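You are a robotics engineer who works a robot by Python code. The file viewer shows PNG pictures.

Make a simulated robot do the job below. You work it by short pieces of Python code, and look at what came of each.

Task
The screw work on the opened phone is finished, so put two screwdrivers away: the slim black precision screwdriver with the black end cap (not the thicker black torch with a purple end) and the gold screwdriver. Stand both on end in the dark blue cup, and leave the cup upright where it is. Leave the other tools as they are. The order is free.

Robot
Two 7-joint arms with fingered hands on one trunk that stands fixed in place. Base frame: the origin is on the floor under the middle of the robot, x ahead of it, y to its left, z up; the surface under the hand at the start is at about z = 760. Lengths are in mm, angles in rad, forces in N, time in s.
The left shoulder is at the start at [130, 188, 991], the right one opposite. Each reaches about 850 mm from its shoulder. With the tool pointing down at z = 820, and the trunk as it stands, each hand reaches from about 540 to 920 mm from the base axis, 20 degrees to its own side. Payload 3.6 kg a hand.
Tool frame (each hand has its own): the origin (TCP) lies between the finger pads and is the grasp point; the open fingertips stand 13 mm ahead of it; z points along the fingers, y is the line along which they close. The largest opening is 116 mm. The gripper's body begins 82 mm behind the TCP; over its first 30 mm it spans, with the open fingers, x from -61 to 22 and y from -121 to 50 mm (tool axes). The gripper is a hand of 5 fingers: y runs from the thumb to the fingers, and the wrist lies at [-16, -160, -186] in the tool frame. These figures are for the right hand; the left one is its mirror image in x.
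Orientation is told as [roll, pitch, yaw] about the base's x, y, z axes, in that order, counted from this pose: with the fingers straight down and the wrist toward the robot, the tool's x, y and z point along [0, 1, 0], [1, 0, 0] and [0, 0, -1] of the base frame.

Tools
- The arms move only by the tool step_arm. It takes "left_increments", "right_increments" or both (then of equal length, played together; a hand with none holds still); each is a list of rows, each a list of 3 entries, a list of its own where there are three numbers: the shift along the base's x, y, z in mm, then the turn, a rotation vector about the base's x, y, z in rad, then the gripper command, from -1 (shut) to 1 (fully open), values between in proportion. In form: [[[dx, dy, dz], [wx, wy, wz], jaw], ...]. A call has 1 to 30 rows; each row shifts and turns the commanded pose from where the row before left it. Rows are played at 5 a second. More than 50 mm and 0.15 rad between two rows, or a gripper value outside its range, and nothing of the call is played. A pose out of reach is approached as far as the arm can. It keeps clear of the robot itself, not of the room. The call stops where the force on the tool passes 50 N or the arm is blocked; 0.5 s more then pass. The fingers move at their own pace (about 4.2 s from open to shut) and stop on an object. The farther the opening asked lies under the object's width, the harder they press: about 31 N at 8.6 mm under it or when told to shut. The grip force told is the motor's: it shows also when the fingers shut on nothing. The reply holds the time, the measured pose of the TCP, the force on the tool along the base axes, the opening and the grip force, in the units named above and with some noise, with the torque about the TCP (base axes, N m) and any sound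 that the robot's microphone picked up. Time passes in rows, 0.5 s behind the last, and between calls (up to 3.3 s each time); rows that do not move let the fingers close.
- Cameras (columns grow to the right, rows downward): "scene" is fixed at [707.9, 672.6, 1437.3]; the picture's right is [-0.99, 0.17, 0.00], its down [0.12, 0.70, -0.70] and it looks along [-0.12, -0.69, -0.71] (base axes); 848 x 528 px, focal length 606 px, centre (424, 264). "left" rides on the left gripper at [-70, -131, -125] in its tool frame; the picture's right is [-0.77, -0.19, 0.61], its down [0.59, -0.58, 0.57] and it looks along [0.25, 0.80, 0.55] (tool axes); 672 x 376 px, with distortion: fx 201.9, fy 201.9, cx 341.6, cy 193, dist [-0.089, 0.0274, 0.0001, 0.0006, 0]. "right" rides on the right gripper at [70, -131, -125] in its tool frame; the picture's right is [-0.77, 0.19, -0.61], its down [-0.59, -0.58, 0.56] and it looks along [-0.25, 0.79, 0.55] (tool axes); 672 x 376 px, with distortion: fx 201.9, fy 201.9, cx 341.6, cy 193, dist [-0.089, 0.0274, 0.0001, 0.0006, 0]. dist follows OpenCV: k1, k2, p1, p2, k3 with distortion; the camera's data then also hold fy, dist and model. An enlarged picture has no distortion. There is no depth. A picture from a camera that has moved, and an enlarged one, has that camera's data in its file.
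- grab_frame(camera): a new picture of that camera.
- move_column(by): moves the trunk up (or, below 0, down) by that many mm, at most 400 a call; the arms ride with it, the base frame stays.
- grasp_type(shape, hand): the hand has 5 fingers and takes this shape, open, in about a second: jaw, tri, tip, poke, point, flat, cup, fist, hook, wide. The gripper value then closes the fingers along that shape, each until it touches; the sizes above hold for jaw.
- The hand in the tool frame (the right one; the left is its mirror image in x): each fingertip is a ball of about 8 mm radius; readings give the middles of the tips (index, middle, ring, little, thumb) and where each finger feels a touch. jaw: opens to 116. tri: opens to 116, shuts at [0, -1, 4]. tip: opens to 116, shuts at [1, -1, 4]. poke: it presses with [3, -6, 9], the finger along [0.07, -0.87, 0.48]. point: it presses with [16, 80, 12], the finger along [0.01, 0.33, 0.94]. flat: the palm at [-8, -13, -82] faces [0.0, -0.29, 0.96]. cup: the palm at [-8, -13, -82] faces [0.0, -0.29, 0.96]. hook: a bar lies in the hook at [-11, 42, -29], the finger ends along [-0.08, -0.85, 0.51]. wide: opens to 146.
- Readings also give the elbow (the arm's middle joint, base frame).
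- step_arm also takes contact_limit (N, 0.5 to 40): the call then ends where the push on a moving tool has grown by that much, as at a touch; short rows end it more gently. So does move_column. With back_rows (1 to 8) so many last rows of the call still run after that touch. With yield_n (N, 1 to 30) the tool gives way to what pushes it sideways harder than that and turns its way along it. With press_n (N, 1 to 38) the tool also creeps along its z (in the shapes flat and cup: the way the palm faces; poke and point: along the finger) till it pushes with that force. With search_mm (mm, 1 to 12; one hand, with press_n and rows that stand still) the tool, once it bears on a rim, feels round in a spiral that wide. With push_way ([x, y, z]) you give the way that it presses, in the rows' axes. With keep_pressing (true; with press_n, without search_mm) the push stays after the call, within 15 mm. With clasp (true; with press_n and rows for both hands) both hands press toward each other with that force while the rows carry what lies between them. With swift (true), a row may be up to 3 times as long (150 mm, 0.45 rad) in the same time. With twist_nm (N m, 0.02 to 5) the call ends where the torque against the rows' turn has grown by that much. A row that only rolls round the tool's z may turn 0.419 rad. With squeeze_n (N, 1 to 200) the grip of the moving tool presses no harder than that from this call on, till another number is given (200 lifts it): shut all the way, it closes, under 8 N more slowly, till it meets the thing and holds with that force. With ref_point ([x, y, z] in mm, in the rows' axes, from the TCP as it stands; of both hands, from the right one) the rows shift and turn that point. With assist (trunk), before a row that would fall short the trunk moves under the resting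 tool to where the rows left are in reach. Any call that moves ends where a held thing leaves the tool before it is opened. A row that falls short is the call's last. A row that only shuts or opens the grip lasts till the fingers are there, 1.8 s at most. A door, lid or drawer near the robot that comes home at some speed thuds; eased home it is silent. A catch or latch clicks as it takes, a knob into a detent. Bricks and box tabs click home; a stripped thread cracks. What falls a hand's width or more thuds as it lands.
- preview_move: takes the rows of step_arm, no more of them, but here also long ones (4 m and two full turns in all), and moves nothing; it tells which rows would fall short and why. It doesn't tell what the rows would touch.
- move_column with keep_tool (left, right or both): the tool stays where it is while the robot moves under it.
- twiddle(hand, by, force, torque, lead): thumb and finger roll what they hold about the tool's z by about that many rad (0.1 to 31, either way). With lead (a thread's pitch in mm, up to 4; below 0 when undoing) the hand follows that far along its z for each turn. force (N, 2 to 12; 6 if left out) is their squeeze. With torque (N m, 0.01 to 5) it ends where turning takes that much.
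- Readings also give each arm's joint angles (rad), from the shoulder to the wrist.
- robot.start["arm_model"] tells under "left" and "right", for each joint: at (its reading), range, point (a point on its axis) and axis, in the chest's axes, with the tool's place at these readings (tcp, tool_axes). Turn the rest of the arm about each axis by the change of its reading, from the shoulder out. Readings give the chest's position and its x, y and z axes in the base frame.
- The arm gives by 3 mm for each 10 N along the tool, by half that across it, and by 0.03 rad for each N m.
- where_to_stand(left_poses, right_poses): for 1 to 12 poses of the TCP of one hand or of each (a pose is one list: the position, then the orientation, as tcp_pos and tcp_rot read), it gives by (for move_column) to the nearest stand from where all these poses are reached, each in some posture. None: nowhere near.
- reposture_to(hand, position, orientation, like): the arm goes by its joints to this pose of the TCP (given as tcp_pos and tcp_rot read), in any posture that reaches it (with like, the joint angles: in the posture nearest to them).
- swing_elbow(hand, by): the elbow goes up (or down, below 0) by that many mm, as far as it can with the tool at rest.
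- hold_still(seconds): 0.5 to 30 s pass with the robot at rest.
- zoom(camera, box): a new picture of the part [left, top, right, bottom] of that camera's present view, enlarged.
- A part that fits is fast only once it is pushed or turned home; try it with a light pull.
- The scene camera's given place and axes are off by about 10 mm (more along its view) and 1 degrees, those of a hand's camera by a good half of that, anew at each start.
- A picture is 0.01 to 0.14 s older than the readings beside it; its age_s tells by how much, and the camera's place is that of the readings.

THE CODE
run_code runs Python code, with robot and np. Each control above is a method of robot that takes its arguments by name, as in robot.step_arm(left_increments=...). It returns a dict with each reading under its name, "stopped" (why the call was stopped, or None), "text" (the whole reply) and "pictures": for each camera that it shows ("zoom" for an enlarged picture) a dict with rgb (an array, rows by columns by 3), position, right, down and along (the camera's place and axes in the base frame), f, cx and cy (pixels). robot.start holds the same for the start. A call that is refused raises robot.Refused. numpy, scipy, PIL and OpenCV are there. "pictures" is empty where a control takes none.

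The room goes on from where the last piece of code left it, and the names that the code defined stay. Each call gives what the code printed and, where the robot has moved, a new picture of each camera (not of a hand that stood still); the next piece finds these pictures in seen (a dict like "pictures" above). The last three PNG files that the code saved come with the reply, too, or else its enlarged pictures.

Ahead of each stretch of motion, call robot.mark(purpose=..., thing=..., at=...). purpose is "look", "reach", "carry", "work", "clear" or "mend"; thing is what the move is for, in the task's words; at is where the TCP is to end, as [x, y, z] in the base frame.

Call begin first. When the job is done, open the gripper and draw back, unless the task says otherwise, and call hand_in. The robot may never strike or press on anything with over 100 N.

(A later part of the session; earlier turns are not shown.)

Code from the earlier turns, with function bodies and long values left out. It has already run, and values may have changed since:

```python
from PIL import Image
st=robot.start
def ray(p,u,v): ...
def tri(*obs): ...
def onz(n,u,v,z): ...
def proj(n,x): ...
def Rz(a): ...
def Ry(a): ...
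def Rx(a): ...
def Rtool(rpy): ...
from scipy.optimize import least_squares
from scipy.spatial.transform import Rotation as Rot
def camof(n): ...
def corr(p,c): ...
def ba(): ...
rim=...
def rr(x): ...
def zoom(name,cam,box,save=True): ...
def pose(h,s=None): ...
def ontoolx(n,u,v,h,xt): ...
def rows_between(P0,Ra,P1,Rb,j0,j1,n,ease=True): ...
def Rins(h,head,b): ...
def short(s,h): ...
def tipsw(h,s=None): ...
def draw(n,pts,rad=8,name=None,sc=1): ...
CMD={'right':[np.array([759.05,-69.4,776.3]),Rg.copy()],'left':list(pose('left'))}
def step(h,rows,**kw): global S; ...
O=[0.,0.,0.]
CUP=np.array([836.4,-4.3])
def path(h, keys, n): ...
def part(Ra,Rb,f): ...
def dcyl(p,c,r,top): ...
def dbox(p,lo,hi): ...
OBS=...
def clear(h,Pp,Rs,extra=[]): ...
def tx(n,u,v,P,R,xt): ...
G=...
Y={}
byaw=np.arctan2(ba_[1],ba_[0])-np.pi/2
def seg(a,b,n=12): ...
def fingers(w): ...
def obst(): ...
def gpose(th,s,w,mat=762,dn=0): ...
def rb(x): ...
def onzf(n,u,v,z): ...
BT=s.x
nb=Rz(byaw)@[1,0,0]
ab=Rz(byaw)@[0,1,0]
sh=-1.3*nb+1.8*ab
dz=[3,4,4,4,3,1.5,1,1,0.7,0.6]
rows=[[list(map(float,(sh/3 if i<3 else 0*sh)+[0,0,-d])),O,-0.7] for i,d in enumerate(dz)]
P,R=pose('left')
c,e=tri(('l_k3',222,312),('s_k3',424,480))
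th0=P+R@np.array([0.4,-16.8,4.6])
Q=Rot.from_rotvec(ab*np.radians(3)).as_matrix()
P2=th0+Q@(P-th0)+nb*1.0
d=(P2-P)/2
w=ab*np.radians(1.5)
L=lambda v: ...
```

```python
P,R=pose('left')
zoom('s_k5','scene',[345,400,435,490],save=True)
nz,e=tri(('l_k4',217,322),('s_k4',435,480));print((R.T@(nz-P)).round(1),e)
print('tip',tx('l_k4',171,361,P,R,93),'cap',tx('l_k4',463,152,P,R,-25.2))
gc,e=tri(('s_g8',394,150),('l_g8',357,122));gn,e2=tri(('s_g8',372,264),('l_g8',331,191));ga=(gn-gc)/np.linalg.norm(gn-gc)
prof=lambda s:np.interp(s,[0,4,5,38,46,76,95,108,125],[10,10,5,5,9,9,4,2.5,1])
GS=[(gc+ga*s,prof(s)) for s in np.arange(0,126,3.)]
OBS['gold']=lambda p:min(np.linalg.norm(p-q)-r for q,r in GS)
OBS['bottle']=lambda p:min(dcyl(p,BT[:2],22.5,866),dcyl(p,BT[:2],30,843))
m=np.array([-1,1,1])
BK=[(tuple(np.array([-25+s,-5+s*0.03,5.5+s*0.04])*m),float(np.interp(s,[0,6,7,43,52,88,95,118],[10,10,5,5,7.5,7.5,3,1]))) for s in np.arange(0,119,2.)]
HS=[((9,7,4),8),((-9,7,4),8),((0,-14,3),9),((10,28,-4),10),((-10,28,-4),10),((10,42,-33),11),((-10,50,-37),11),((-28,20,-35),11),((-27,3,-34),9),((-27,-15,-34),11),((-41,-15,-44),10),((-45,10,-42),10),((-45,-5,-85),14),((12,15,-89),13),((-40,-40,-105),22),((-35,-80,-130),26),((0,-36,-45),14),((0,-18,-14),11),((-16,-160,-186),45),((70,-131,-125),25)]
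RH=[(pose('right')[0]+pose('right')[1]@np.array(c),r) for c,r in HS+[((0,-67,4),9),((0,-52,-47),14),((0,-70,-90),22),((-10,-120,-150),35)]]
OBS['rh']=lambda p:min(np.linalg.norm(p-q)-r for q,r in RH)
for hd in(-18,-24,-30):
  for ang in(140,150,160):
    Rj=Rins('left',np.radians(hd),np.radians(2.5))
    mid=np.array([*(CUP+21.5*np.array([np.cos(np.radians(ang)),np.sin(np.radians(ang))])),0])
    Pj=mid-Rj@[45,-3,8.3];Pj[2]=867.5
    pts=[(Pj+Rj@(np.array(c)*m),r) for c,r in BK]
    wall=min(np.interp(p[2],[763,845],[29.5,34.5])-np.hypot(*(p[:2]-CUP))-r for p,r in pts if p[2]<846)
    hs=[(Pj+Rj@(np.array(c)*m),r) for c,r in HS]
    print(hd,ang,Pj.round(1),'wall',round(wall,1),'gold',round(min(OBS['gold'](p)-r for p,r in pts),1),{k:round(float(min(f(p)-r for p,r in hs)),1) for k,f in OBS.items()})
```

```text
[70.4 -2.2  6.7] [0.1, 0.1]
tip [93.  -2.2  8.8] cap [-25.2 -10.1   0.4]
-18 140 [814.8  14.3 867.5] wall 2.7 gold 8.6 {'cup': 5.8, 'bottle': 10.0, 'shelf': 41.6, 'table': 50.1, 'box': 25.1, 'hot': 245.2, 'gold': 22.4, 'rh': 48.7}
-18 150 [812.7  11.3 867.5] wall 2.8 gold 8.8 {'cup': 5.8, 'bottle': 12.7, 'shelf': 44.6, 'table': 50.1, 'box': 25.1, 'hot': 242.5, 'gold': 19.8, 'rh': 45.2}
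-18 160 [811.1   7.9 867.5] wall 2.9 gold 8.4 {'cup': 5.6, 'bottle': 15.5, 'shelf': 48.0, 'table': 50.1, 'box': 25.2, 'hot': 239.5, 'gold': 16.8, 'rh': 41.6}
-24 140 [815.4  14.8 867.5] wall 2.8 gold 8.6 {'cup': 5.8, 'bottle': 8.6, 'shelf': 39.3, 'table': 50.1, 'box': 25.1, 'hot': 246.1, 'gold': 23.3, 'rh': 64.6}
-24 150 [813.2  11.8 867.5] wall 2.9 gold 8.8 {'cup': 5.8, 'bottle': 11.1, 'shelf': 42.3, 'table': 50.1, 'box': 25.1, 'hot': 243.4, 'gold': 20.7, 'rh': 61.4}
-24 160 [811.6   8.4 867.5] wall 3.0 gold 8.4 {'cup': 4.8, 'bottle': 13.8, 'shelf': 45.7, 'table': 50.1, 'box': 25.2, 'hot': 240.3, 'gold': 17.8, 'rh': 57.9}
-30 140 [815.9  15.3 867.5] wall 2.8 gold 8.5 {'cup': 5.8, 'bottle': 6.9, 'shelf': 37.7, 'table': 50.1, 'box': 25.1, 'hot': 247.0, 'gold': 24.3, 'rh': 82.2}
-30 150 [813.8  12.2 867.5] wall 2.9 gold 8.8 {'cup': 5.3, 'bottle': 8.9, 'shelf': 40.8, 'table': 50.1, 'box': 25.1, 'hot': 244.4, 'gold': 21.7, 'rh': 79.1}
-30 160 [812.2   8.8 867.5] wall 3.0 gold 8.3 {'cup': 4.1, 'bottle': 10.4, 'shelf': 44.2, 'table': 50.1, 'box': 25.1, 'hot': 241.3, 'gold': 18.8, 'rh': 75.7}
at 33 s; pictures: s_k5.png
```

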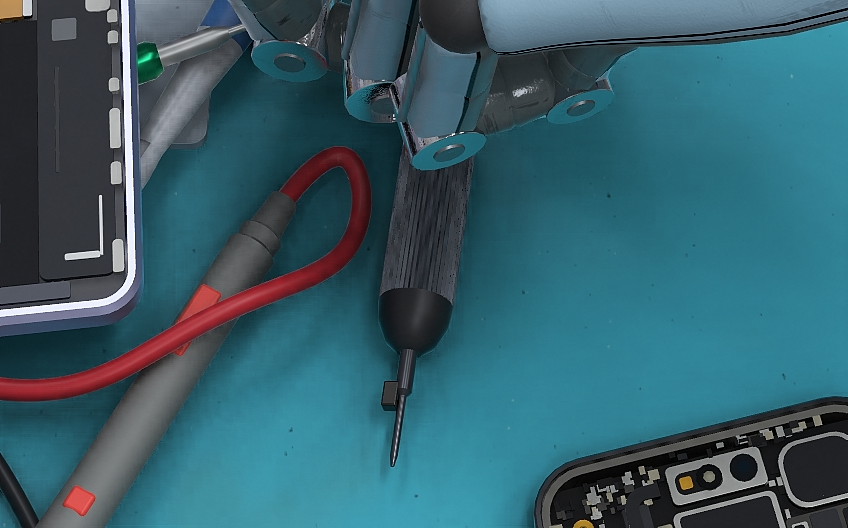

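```python
hd=np.radians(-24);Rj=Rins('left',hd,np.radians(2.5))
mid=np.array([*(CUP+19*np.array([np.cos(np.radians(153)),np.sin(np.radians(153))])),0])
Pj=mid-Rj@[45,-3,7.5];Pj[2]=867.5;Ph=Pj+[0,0,87]
P0,Ra=CMD['left']
rows,Pp,Rs=path('left',[(0,None,None,-1),(0.07,P0+[-1,0,10],None,-1),(0.17,P0+[-4,-2,55],part(Ra,Rj,0.05),-1),(0.42,[668,200,950],part(Ra,Rj,0.45),-1),(0.62,[705,95,988],part(Ra,Rj,0.78),-1),(0.85,[790,22,972],part(Ra,Rj,0.97),-1),(1,Ph,Rj,-1)],24)
clear('left',Pp[1:],Rs[1:],BK)
print(np.array([P+R@[93,-2,9] for P,R in zip(Pp,Rs)]).round())
print(robot.preview_move(left_increments=rows)['text'])
```

```text
max step 27.7 0.148
{'cup': (15.6, 23, (np.float64(-93.0), np.float64(-1.46), np.float64(10.219999999999999))), 'bottle': (46.9, 23, (np.float64(-93.0), np.float64(-1.46), np.float64(10.219999999999999))), 'shelf': (12.6, 14, (np.float64(-93.0), np.float64(-1.46), np.float64(10.219999999999999))), 'table': (7.8, 0, (np.float64(-63.0), np.float64(-2.3600000000000003), np.float64(9.02))), 'box': (89.4, 23, (np.float64(-93.0), np.float64(-1.46), np.float64(10.219999999999999))), 'hot': (253.9, 23, (np.float64(-63.0), np.float64(-2.3600000000000003), np.float64(9.02))), 'gold': (29.9, 23, (np.float64(-93.0), np.float64(-1.46), np.float64(10.219999999999999))), 'rh': (56.9, 23, (-16, -160, -186))}
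[[694. 367. 771.]
 [693. 367. 775.]
 [692. 367. 784.]
 [690. 366. 801.]
 [686. 365. 818.]
 [683. 361. 833.]
 [678. 351. 848.]
 [673. 335. 860.]
 [668. 315. 871.]
 [664. 293. 880.]
 [662. 270. 886.]
 [662. 243. 890.]
 [668. 211. 894.]
 [677. 177. 897.]
 [688. 145. 899.]
 [700. 119. 898.]
 [715.  96. 896.]
 [734.  74. 892.]
 [753.  54. 888.]
 [772.  38. 884.]
 [787.  26. 880.]
 [798.  18. 876.]
 [807.  12. 872.]
 [814.   7. 867.]
 [819.   5. 861.]]
every row is in reach
left fingertips at the last pose, as now bent (base frame): [[823.0, 12.0, 963.0], [821.0, 13.0, 944.0], [747.0, 9.0, 932.0], [740.0, 12.0, 920.0], [814.0, -5.0, 954.0]]
at 33 s; pictures: scene
```

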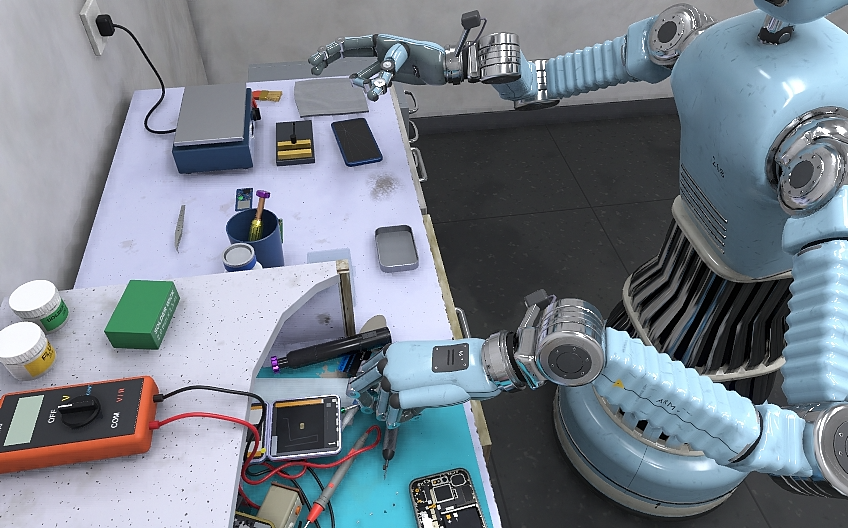

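```python
rows,Pp,Rs=path('left',[(0,None,None,-1),(0.07,P0+[-1,0,10],None,-1),(0.17,P0+[-4,-2,55],part(Ra,Rj,0.05),-1),(0.42,[668,200,955],part(Ra,Rj,0.45),-1),(0.62,[695,88,996],part(Ra,Rj,0.78),-1),(0.85,[788,20,974],part(Ra,Rj,0.97),-1),(1,Ph,Rj,-1)],26)
clear('left',Pp[1:],Rs[1:],BK)
pv=robot.preview_move(left_increments=rows)['text'];print(pv[:60])
if pv.startswith('every row'):
    robot.mark(purpose='carry',thing='slim black precision screwdriver',at=L(Ph))
    step('left',rows)
    zoom('l_k6','left',[200,170,420,330])
    zoom('s_k6','scene',[170,120,390,285])
    zoom('r_k6','right',[190,240,330,376]);
```

```text
max step 26.9 0.137
{'cup': (15.6, 25, (np.float64(-93.0), np.float64(-1.46), np.float64(10.219999999999999))), 'bottle': (46.9, 25, (np.float64(-93.0), np.float64(-1.46), np.float64(10.219999999999999))), 'shelf': (26.4, 15, (np.float64(-93.0), np.float64(-1.46), np.float64(10.219999999999999))), 'table': (7.2, 0, (np.float64(-63.0), np.float64(-2.3600000000000003), np.float64(9.02))), 'box': (89.4, 25, (np.float64(-93.0), np.float64(-1.46), np.float64(10.219999999999999))), 'hot': (253.9, 25, (np.float64(-63.0), np.float64(-2.3600000000000003), np.float64(9.02))), 'gold': (29.9, 25, (np.float64(-93.0), np.float64(-1.46), np.float64(10.219999999999999))), 'rh': (56.9, 25, (-16, -160, -186))}
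every row is in reach
left fingertips at the last pose, as n
stopped None t 39.2
time_s: 39.2
left_tcp_pos: [813.2, 9.5, 953.8]
left_tcp_rot: [-1.525, 0.0, 1.151]
left_wrist_force: [0.0, -0.7, -0.8]
left_torque: [0.03, -0.01, -0.02]
left_grip_width: 4.9
left_gripper_force: 14.4
left_shape: tri
left_fingertips: [[-9.3, 5.7, 3.4], [9.3, 6.6, 2.9], [26.0, -26.0, -64.1], [37.2, -27.5, -71.8], [0.5, -15.7, 4.2]]
left_touch: [[-9.4, -0.6, 6.2], [10.3, -0.6, 4.7], -, -, [0.9, -10.0, 4.7]]
left_joint angles: [1.325, 0.133, -0.501, 1.3, -0.756, -1.372, 2.623]
left_elbow: [396.6, 138.9, 835.2]
left joints allow a turn about the tool's z of: [4.189, -3.316]
trunk travel left (down, up): [-182.0, 581.0]
chest position: [90.8, -0.4, 989.1]
chest axes: [[0.9547, 0.0001, -0.2974], [0.0, 1.0, 0.0002], [0.2974, -0.0002, 0.9547]]
cmd [815.6   9.3 954.5]
at 39 s; pictures: scene, left, l_k6.png, s_k6.png, r_k6.png
```

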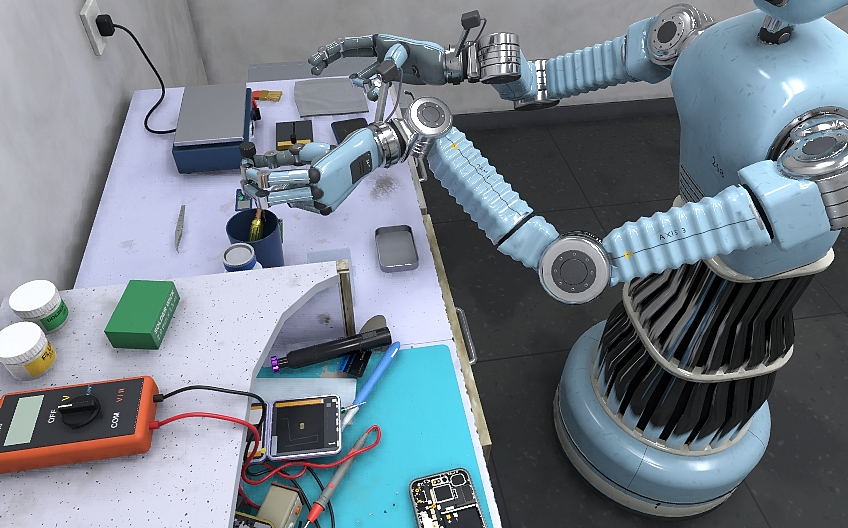

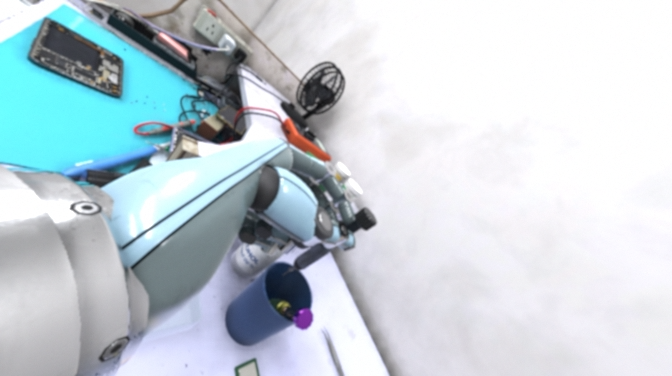

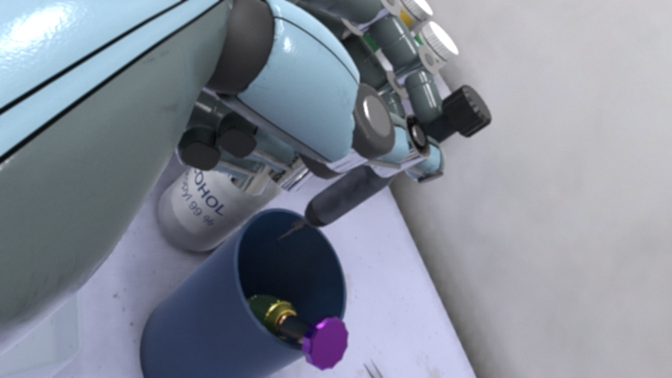

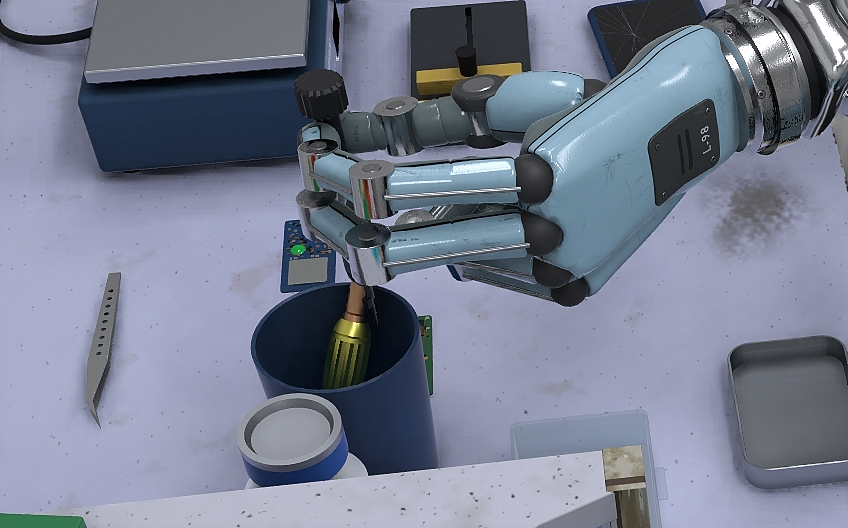

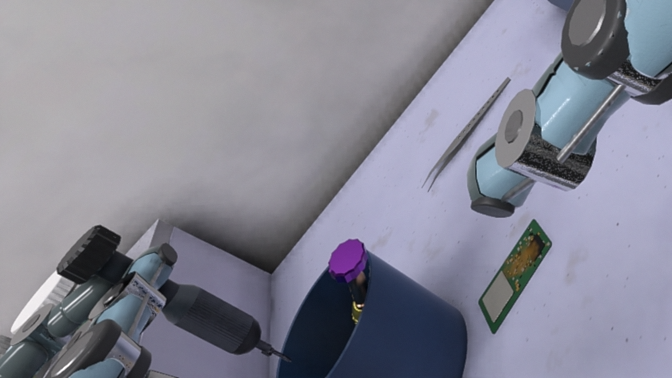

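```python
P,R=pose('left')
tp,e=tri(('l_k6',279,239),('s_k6',377,325),('r_k6',291,361));print(tp,e,R.T@(tp-P),np.hypot(*(tp[:2]-CUP)))
cp,e=tri(('l_k6',466,110),('s_k6',321,94),('r_k6',88,254));print(cp,e,R.T@(cp-P),np.hypot(*(cp[:2]-CUP)))
print('gold',tri(('l_k6',325,343),('r_k6',349,261)),gc)
rim['l_k6']=[(237,262),(247,225),(277,209),(330,242),(345,290),(250,315)]
s=least_squares(rr,[836,-4,847,38]);print('rim',s.x.round(1),np.round(s.fun,1)[-6:])
ax=(tp-cp)/np.linalg.norm(tp-cp)
for sh in([0,0],[2,0],[3,0],[3,1]):
    d=np.array([*sh,867.5-P[2]])
    pts=[(cp+ax*s+d,float(np.interp(s,[0,6,7,43,52,88,95,118],[10,10,5,5,7.5,7.5,3,1]))) for s in np.arange(0,119,2.)]
    wall=min(np.interp(p[2],[763,845],[29.5,34.5])-np.hypot(*(p[:2]-CUP))-r for p,r in pts if p[2]<846)
    hs=[(P+d+R@(np.array(c)*m),r) for c,r in HS]
    print(sh,'wall',round(wall,1),'gold',round(min(OBS['gold'](p)-r for p,r in pts),1),{k:round(float(min(f(p)-r for p,r in hs)),1) for k,f in OBS.items()})
print(robot.preview_move(left_increments=[[[2.5,0,-86.5],O,-1]])['text'])
```

```text
[815.7   7.9 859.3] [0.1, 0.3, 0.4] [94.26655224 -0.44213897  7.25821205] 24.02769235694508
[817.6   2.6 976.9] [0.8, 1.0, 0.2] [-23.38847006  -4.50755892   5.76553387] 20.026232796010294
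gold (array([813.7, -43.9, 869.2]), [0.1, 0.1]) [818.  -42.5 868.6]
rim [836.1  -3.7 845.5  36.6] [ 0.1 -0.3 -1.5 -2.  -2.2  2.1]
[0, 0] wall 1.5 gold 9.7 {'cup': 5.0, 'bottle': 12.4, 'shelf': 44.6, 'table': 50.3, 'box': 25.4, 'hot': 241.2, 'gold': 18.5, 'rh': 59.2}
[2, 0] wall 3.2 gold 8.0 {'cup': 4.7, 'bottle': 11.5, 'shelf': 44.6, 'table': 50.3, 'box': 25.3, 'hot': 240.9, 'gold': 18.1, 'rh': 59.4}
[3, 0] wall 4.1 gold 7.2 {'cup': 4.6, 'bottle': 11.1, 'shelf': 44.6, 'table': 50.3, 'box': 25.3, 'hot': 240.7, 'gold': 17.9, 'rh': 59.5}
[3, 1] wall 3.5 gold 7.7 {'cup': 5.0, 'bottle': 10.5, 'shelf': 43.6, 'table': 50.3, 'box': 25.3, 'hot': 241.7, 'gold': 18.9, 'rh': 60.5}
every row is in reach
left fingertips at the last pose, as now bent (base frame): [[824.0, 12.0, 876.0], [823.0, 13.0, 857.0], [748.0, 13.0, 844.0], [740.0, 14.0, 833.0], [816.0, -6.0, 866.0]]
at 39 s; pictures: scene
```

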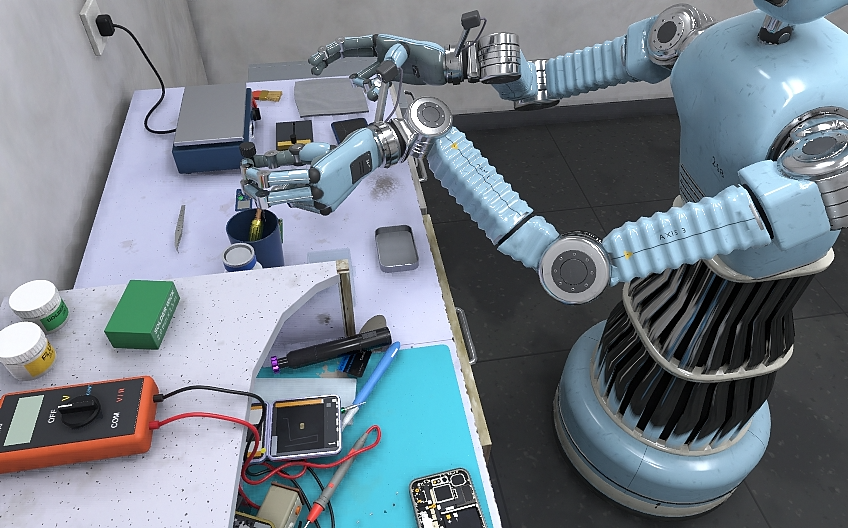

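```python
Pe=CMD['left'][0]+[1.5,0,-86]
robot.mark(purpose='carry',thing='slim black precision screwdriver',at=L(Pe))
step('left',rows_between(*CMD['left'],Pe,CMD['left'][1],-1,-1,10))
zoom('l_k7','left',[220,170,420,330])
zoom('s_k7','scene',[190,160,350,280])
zoom('r_k7','right',[200,270,320,376]);
```

```text
stopped None t 41.6
time_s: 41.6
left_tcp_pos: [817.5, 7.5, 867.5]
left_tcp_rot: [-1.525, 0.0, 1.151]
left_wrist_force: [0.0, 0.0, -0.5]
left_torque: [0.01, 0.01, 0.03]
left_grip_width: 4.9
left_gripper_force: 14.0
left_shape: tri
left_fingertips: [[-9.3, 5.7, 3.4], [9.3, 6.6, 2.9], [26.0, -26.0, -64.1], [37.2, -27.5, -71.8], [0.5, -15.7, 4.2]]
left_touch: [[-8.4, 0.4, 6.4], [9.4, -0.3, 5.1], -, -, [1.5, -9.8, 4.4]]
left_joint angles: [1.223, 0.11, -0.574, 1.171, -0.852, -1.286, 2.826]
left_elbow: [379.1, 141.5, 810.3]
left joints allow a turn about the tool's z of: [1.222, -3.491]
trunk travel left (down, up): [-182.0, 581.0]
chest position: [90.6, -0.5, 989.7]
chest axes: [[0.955, 0.0001, -0.2967], [0.0, 1.0, 0.0003], [0.2967, -0.0003, 0.955]]
cmd [817.1   9.3 868.5]
at 42 s; pictures: scene, left, l_k7.png, s_k7.png, r_k7.png
```

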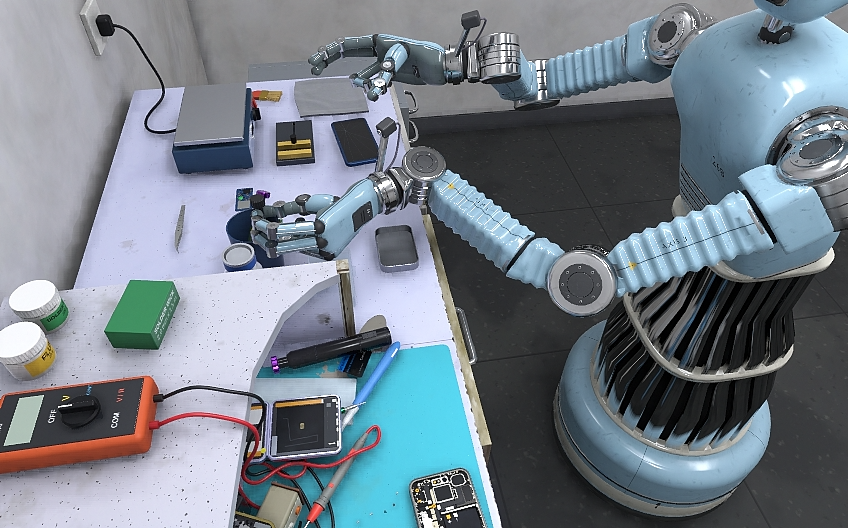

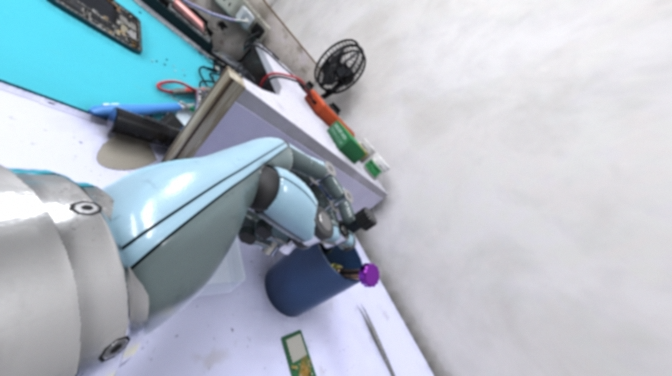

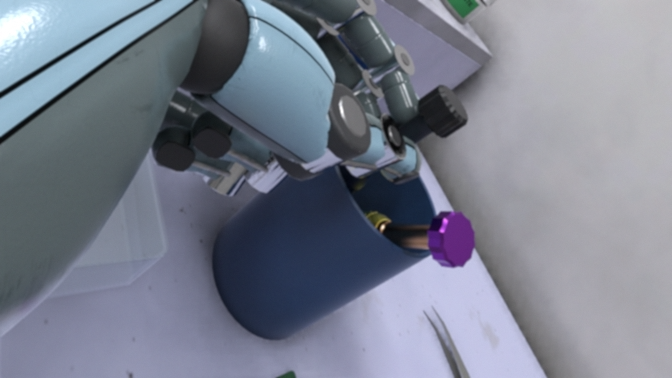

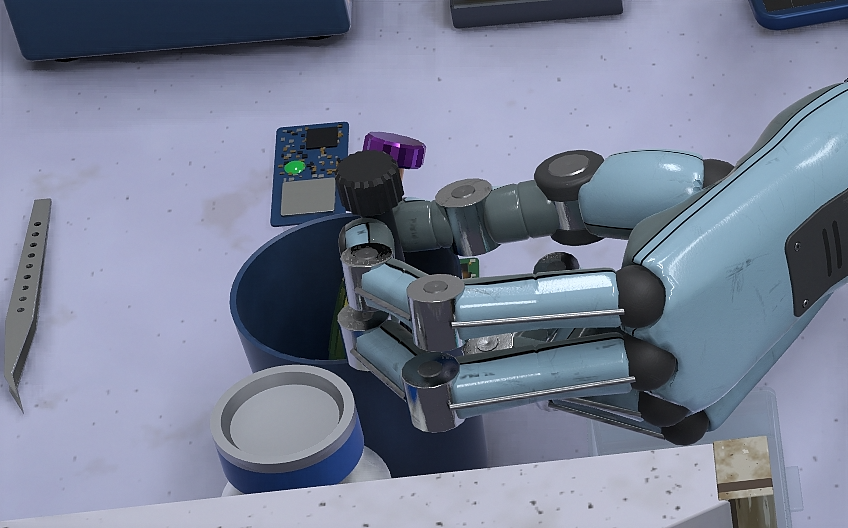

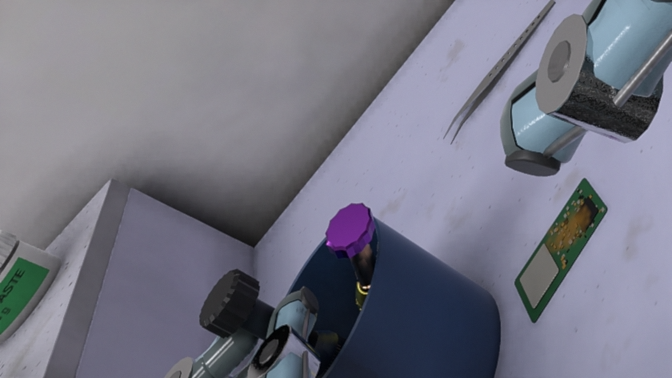

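```python
robot.mark(purpose='clear',thing='slim black precision screwdriver',at=L(Pe))
step('left',[[O,O,-0.82],[O,O,-0.74],[O,O,-0.66],[O,O,-0.6]])
zoom('l_k8','left',[220,170,420,330])
zoom('s_k8','scene',[190,160,350,280])
zoom('r_k8','right',[200,270,320,376]);
```

```text
stopped None t 45.1
time_s: 45.1
left_tcp_pos: [816.9, 8.4, 867.1]
left_tcp_rot: [-1.525, 0.0, 1.151]
left_wrist_force: [0.4, 0.6, -0.1]
left_mean force: [-0.02, 0.17, -0.01]
left_torque: [0.01, -0.03, 0.0]
left_grip_width: 22.6
left_gripper_force: 0.1
left_shape: tri
left_fingertips: [[-9.9, 18.6, 5.0], [9.4, 19.0, 4.1], [26.3, -27.3, -51.8], [37.2, -28.7, -60.4], [-0.2, -19.5, 4.2]]
left_joint angles: [1.222, 0.11, -0.574, 1.176, -0.852, -1.288, 2.822]
left_elbow: [379.2, 142.8, 809.1]
left joints allow a turn about the tool's z of: [1.222, -3.491]
trunk travel left (down, up): [-182.0, 581.0]
chest position: [90.5, -0.4, 989.7]
chest axes: [[0.955, 0.0001, -0.2966], [0.0, 1.0, 0.0002], [0.2966, -0.0002, 0.955]]
cmd [817.1   9.3 868.5]
at 45 s; pictures: scene, left, l_k8.png, s_k8.png, r_k8.png
```

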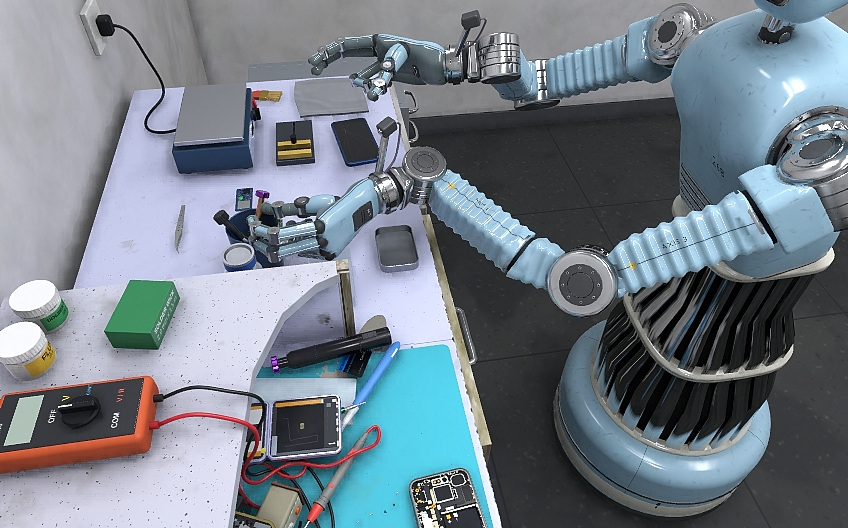

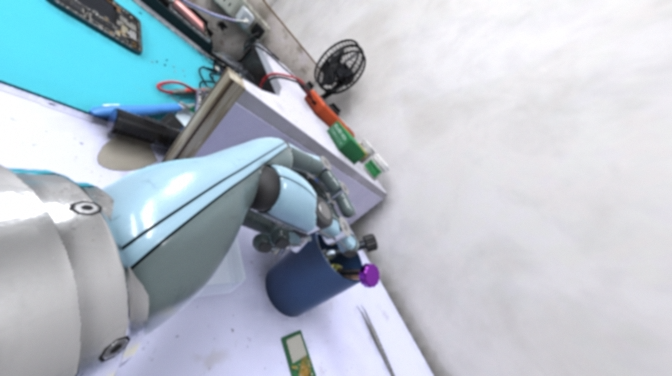

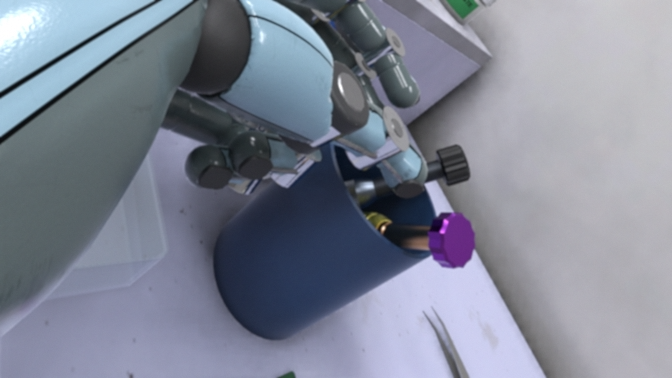

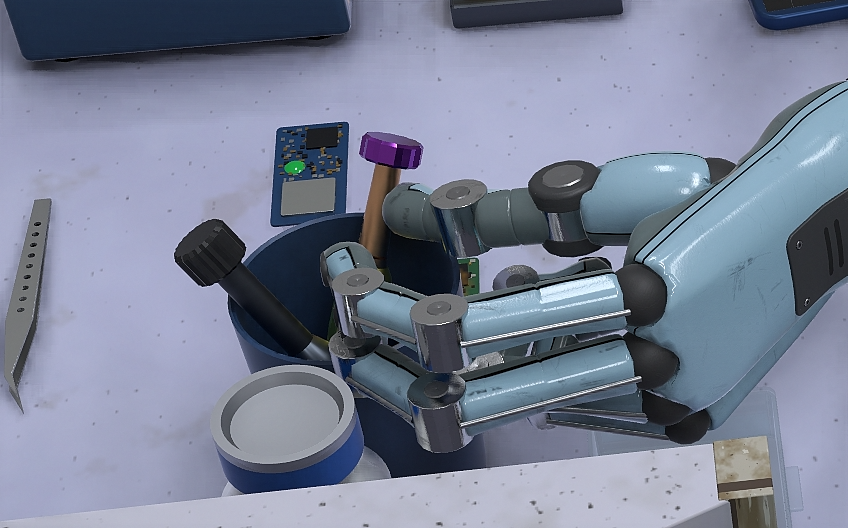

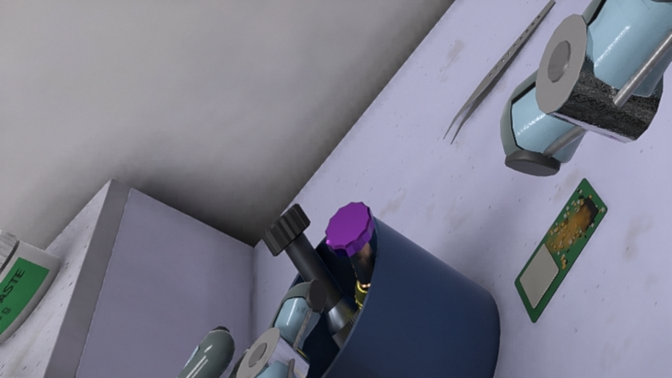

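```python
P0,Ra=CMD['left'];Pf=np.array([680,100,985.])
rows,Pp,Rs=path('left',[(0,None,None,-0.6),(0.08,P0+[-6,1,5],None,-0.6),(0.2,P0+[-26,4,28],None,-0.45),(0.6,[735,35,960],None,0.3),(1,Pf,None,1)],18)
mn={}
for P,R,r in zip(Pp[1:],Rs[1:],rows):
    y=8+29*(r[2]+1)
    hs=HS+[((x,y,4),8) for x in(9,-9)]+[((x,y+18,-8),10) for x in(9,-9)]+[((x,47+y*0.45,-40),11) for x in(9,-9)]+[((0,-y,4),10)]
    for k,f in OBS.items(): mn[k]=min(mn.get(k,999),round(float(min(f(P+R@(np.array(c)*m))-rr_ for c,rr_ in hs)),1))
print(mn)
pv=robot.preview_move(left_increments=rows)['text'];print(pv[:200])
if pv.startswith('every row') and min(mn.values())>3:
    robot.mark(purpose='clear',thing='slim black precision screwdriver',at=L(Pf))
    step('left',rows)
    zoom('s_k9','scene',[190,160,350,280])
    zoom('r_k9','right',[200,270,320,376]);
```

```text
max step 15.6 0.0
{'cup': 8.6, 'bottle': 5.9, 'shelf': 30.9, 'table': 54.0, 'box': 29.0, 'hot': 235.8, 'gold': 13.2, 'rh': 59.4}
every row is in reach
left fingertips at the last pose, as now bent (base frame): [[693.0, 115.0, 994.0], [691.0, 115.0, 975.0], [621.0, 96.0, 961.0], [612.0, 98.0, 950.0], [676.0, 79.0, 984.0]]
stopped None t 49.2
time_s: 49.2
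left_tcp_pos: [680.2, 99.9, 983.7]
left_tcp_rot: [-1.523, 0.002, 1.151]
left_wrist_force: [-0.1, 0.3, -0.1]
left_torque: [0.03, 0.01, -0.02]
left_grip_width: 116.0
left_gripper_force: 0.1
left_shape: tri
left_fingertips: [[-8.4, 66.1, 5.0], [10.3, 65.9, 5.3], [26.3, -27.3, -51.8], [37.2, -28.7, -60.4], [-0.6, -67.5, 3.5]]
left_joint angles: [1.038, 0.307, -0.452, 2.08, -0.703, -1.663, 2.274]
left_elbow: [359.0, 220.6, 776.8]
left joints allow a turn about the tool's z of: [3.84, -1.047]
trunk travel left (down, up): [-182.0, 581.0]
chest position: [90.7, -0.5, 989.2]
chest axes: [[0.9548, 0.0002, -0.2973], [-0.0001, 1.0, 0.0003], [0.2973, -0.0002, 0.9548]]
cmd [680. 100. 985.]
at 49 s; pictures: scene, left, s_k9.png, r_k9.png
```

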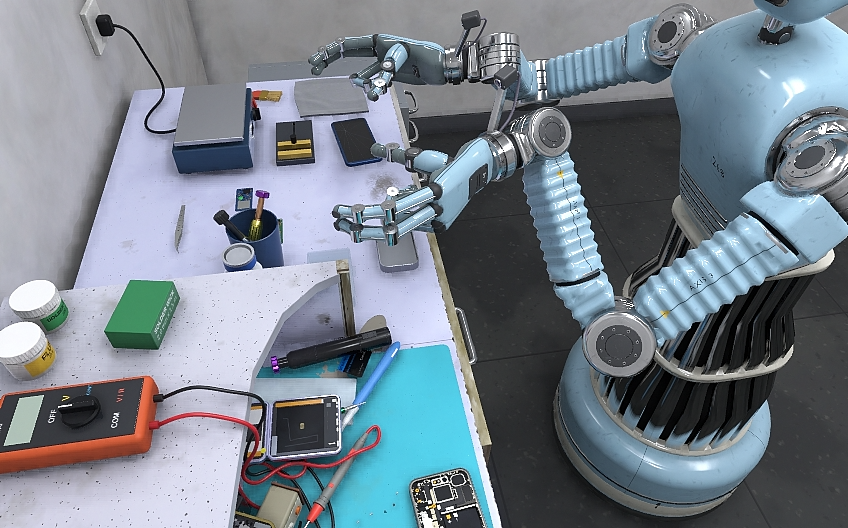

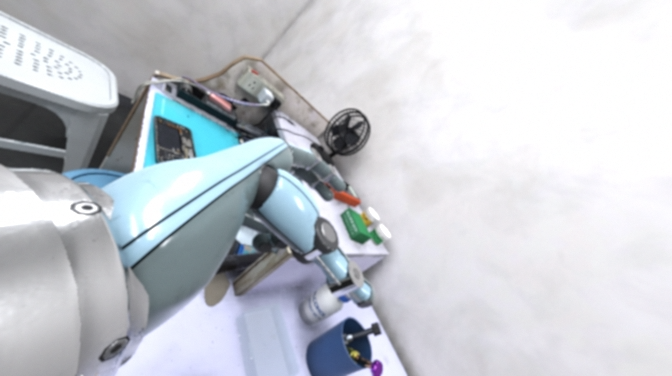

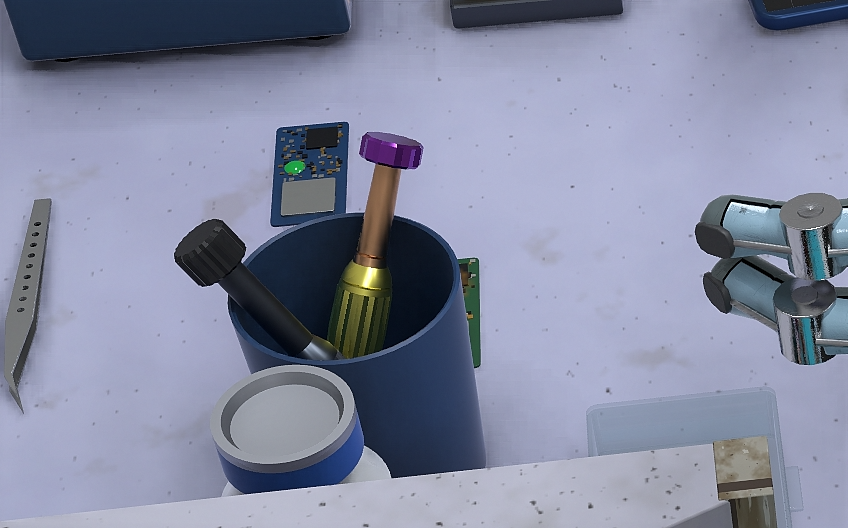

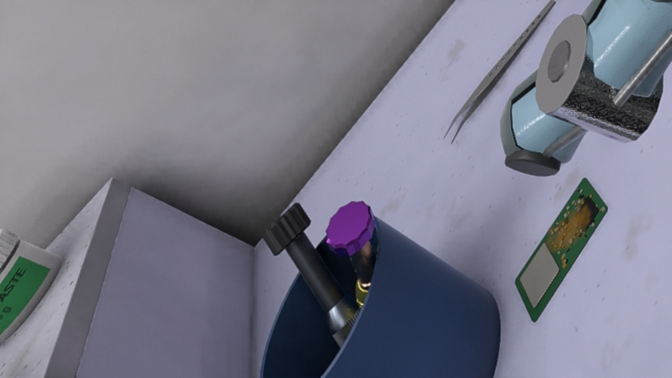

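```python
bc,e=tri(('s_k9',210,252),('r_k9',286,228));bn,e2=tri(('s_k9',306,346),('r_k9',335,305));a=(bn-bc)/np.linalg.norm(bn-bc)
print(bc,e,bn,e2,'tilt',np.degrees(np.arccos(-a[2])),'tip',bc+a*118)
zoom('l_k9','left',[295,300,395,376])
zoom('s_end','scene',[300,350,480,500])
now=robot.grab_frame(camera='scene')['pictures']['scene']['rgb'].astype(float);was=st['pictures']['scene']['rgb'].astype(float)
Image.fromarray(np.clip(np.abs(now-was)*3,0,255).astype(np.uint8)).save('diff.png')
```

```text
[875.5  -4.4 864.7] [0.1, 0.1] [852.7   3.5 828.2] [0.4, 0.4] tilt 33.4683707073263 tip [814.01216964  16.90499385 766.26553472]
at 49 s; pictures: l_k9.png, s_end.png, diff.png
```

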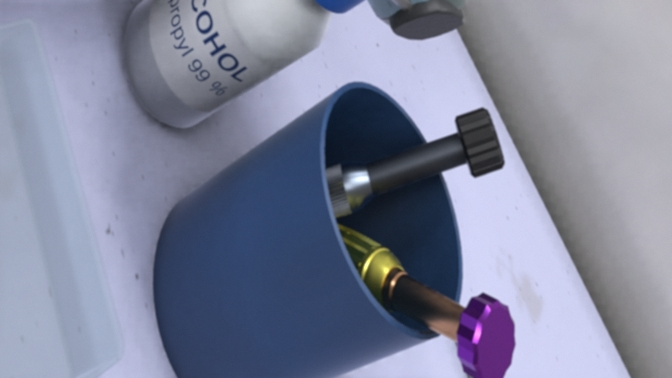

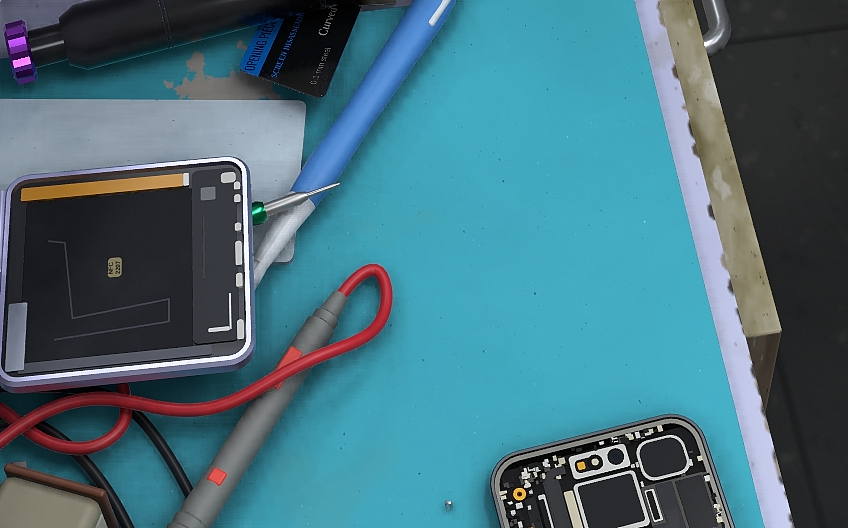

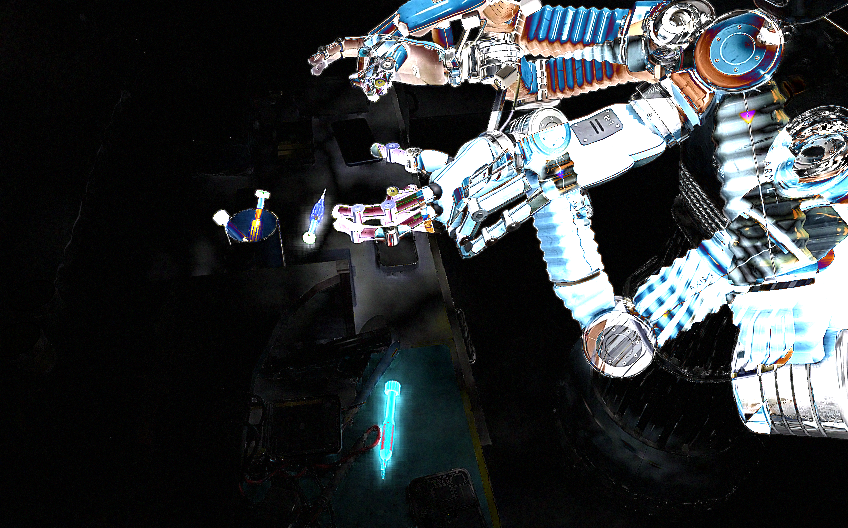

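Request:
hand_in()

```text
Handed in.
```

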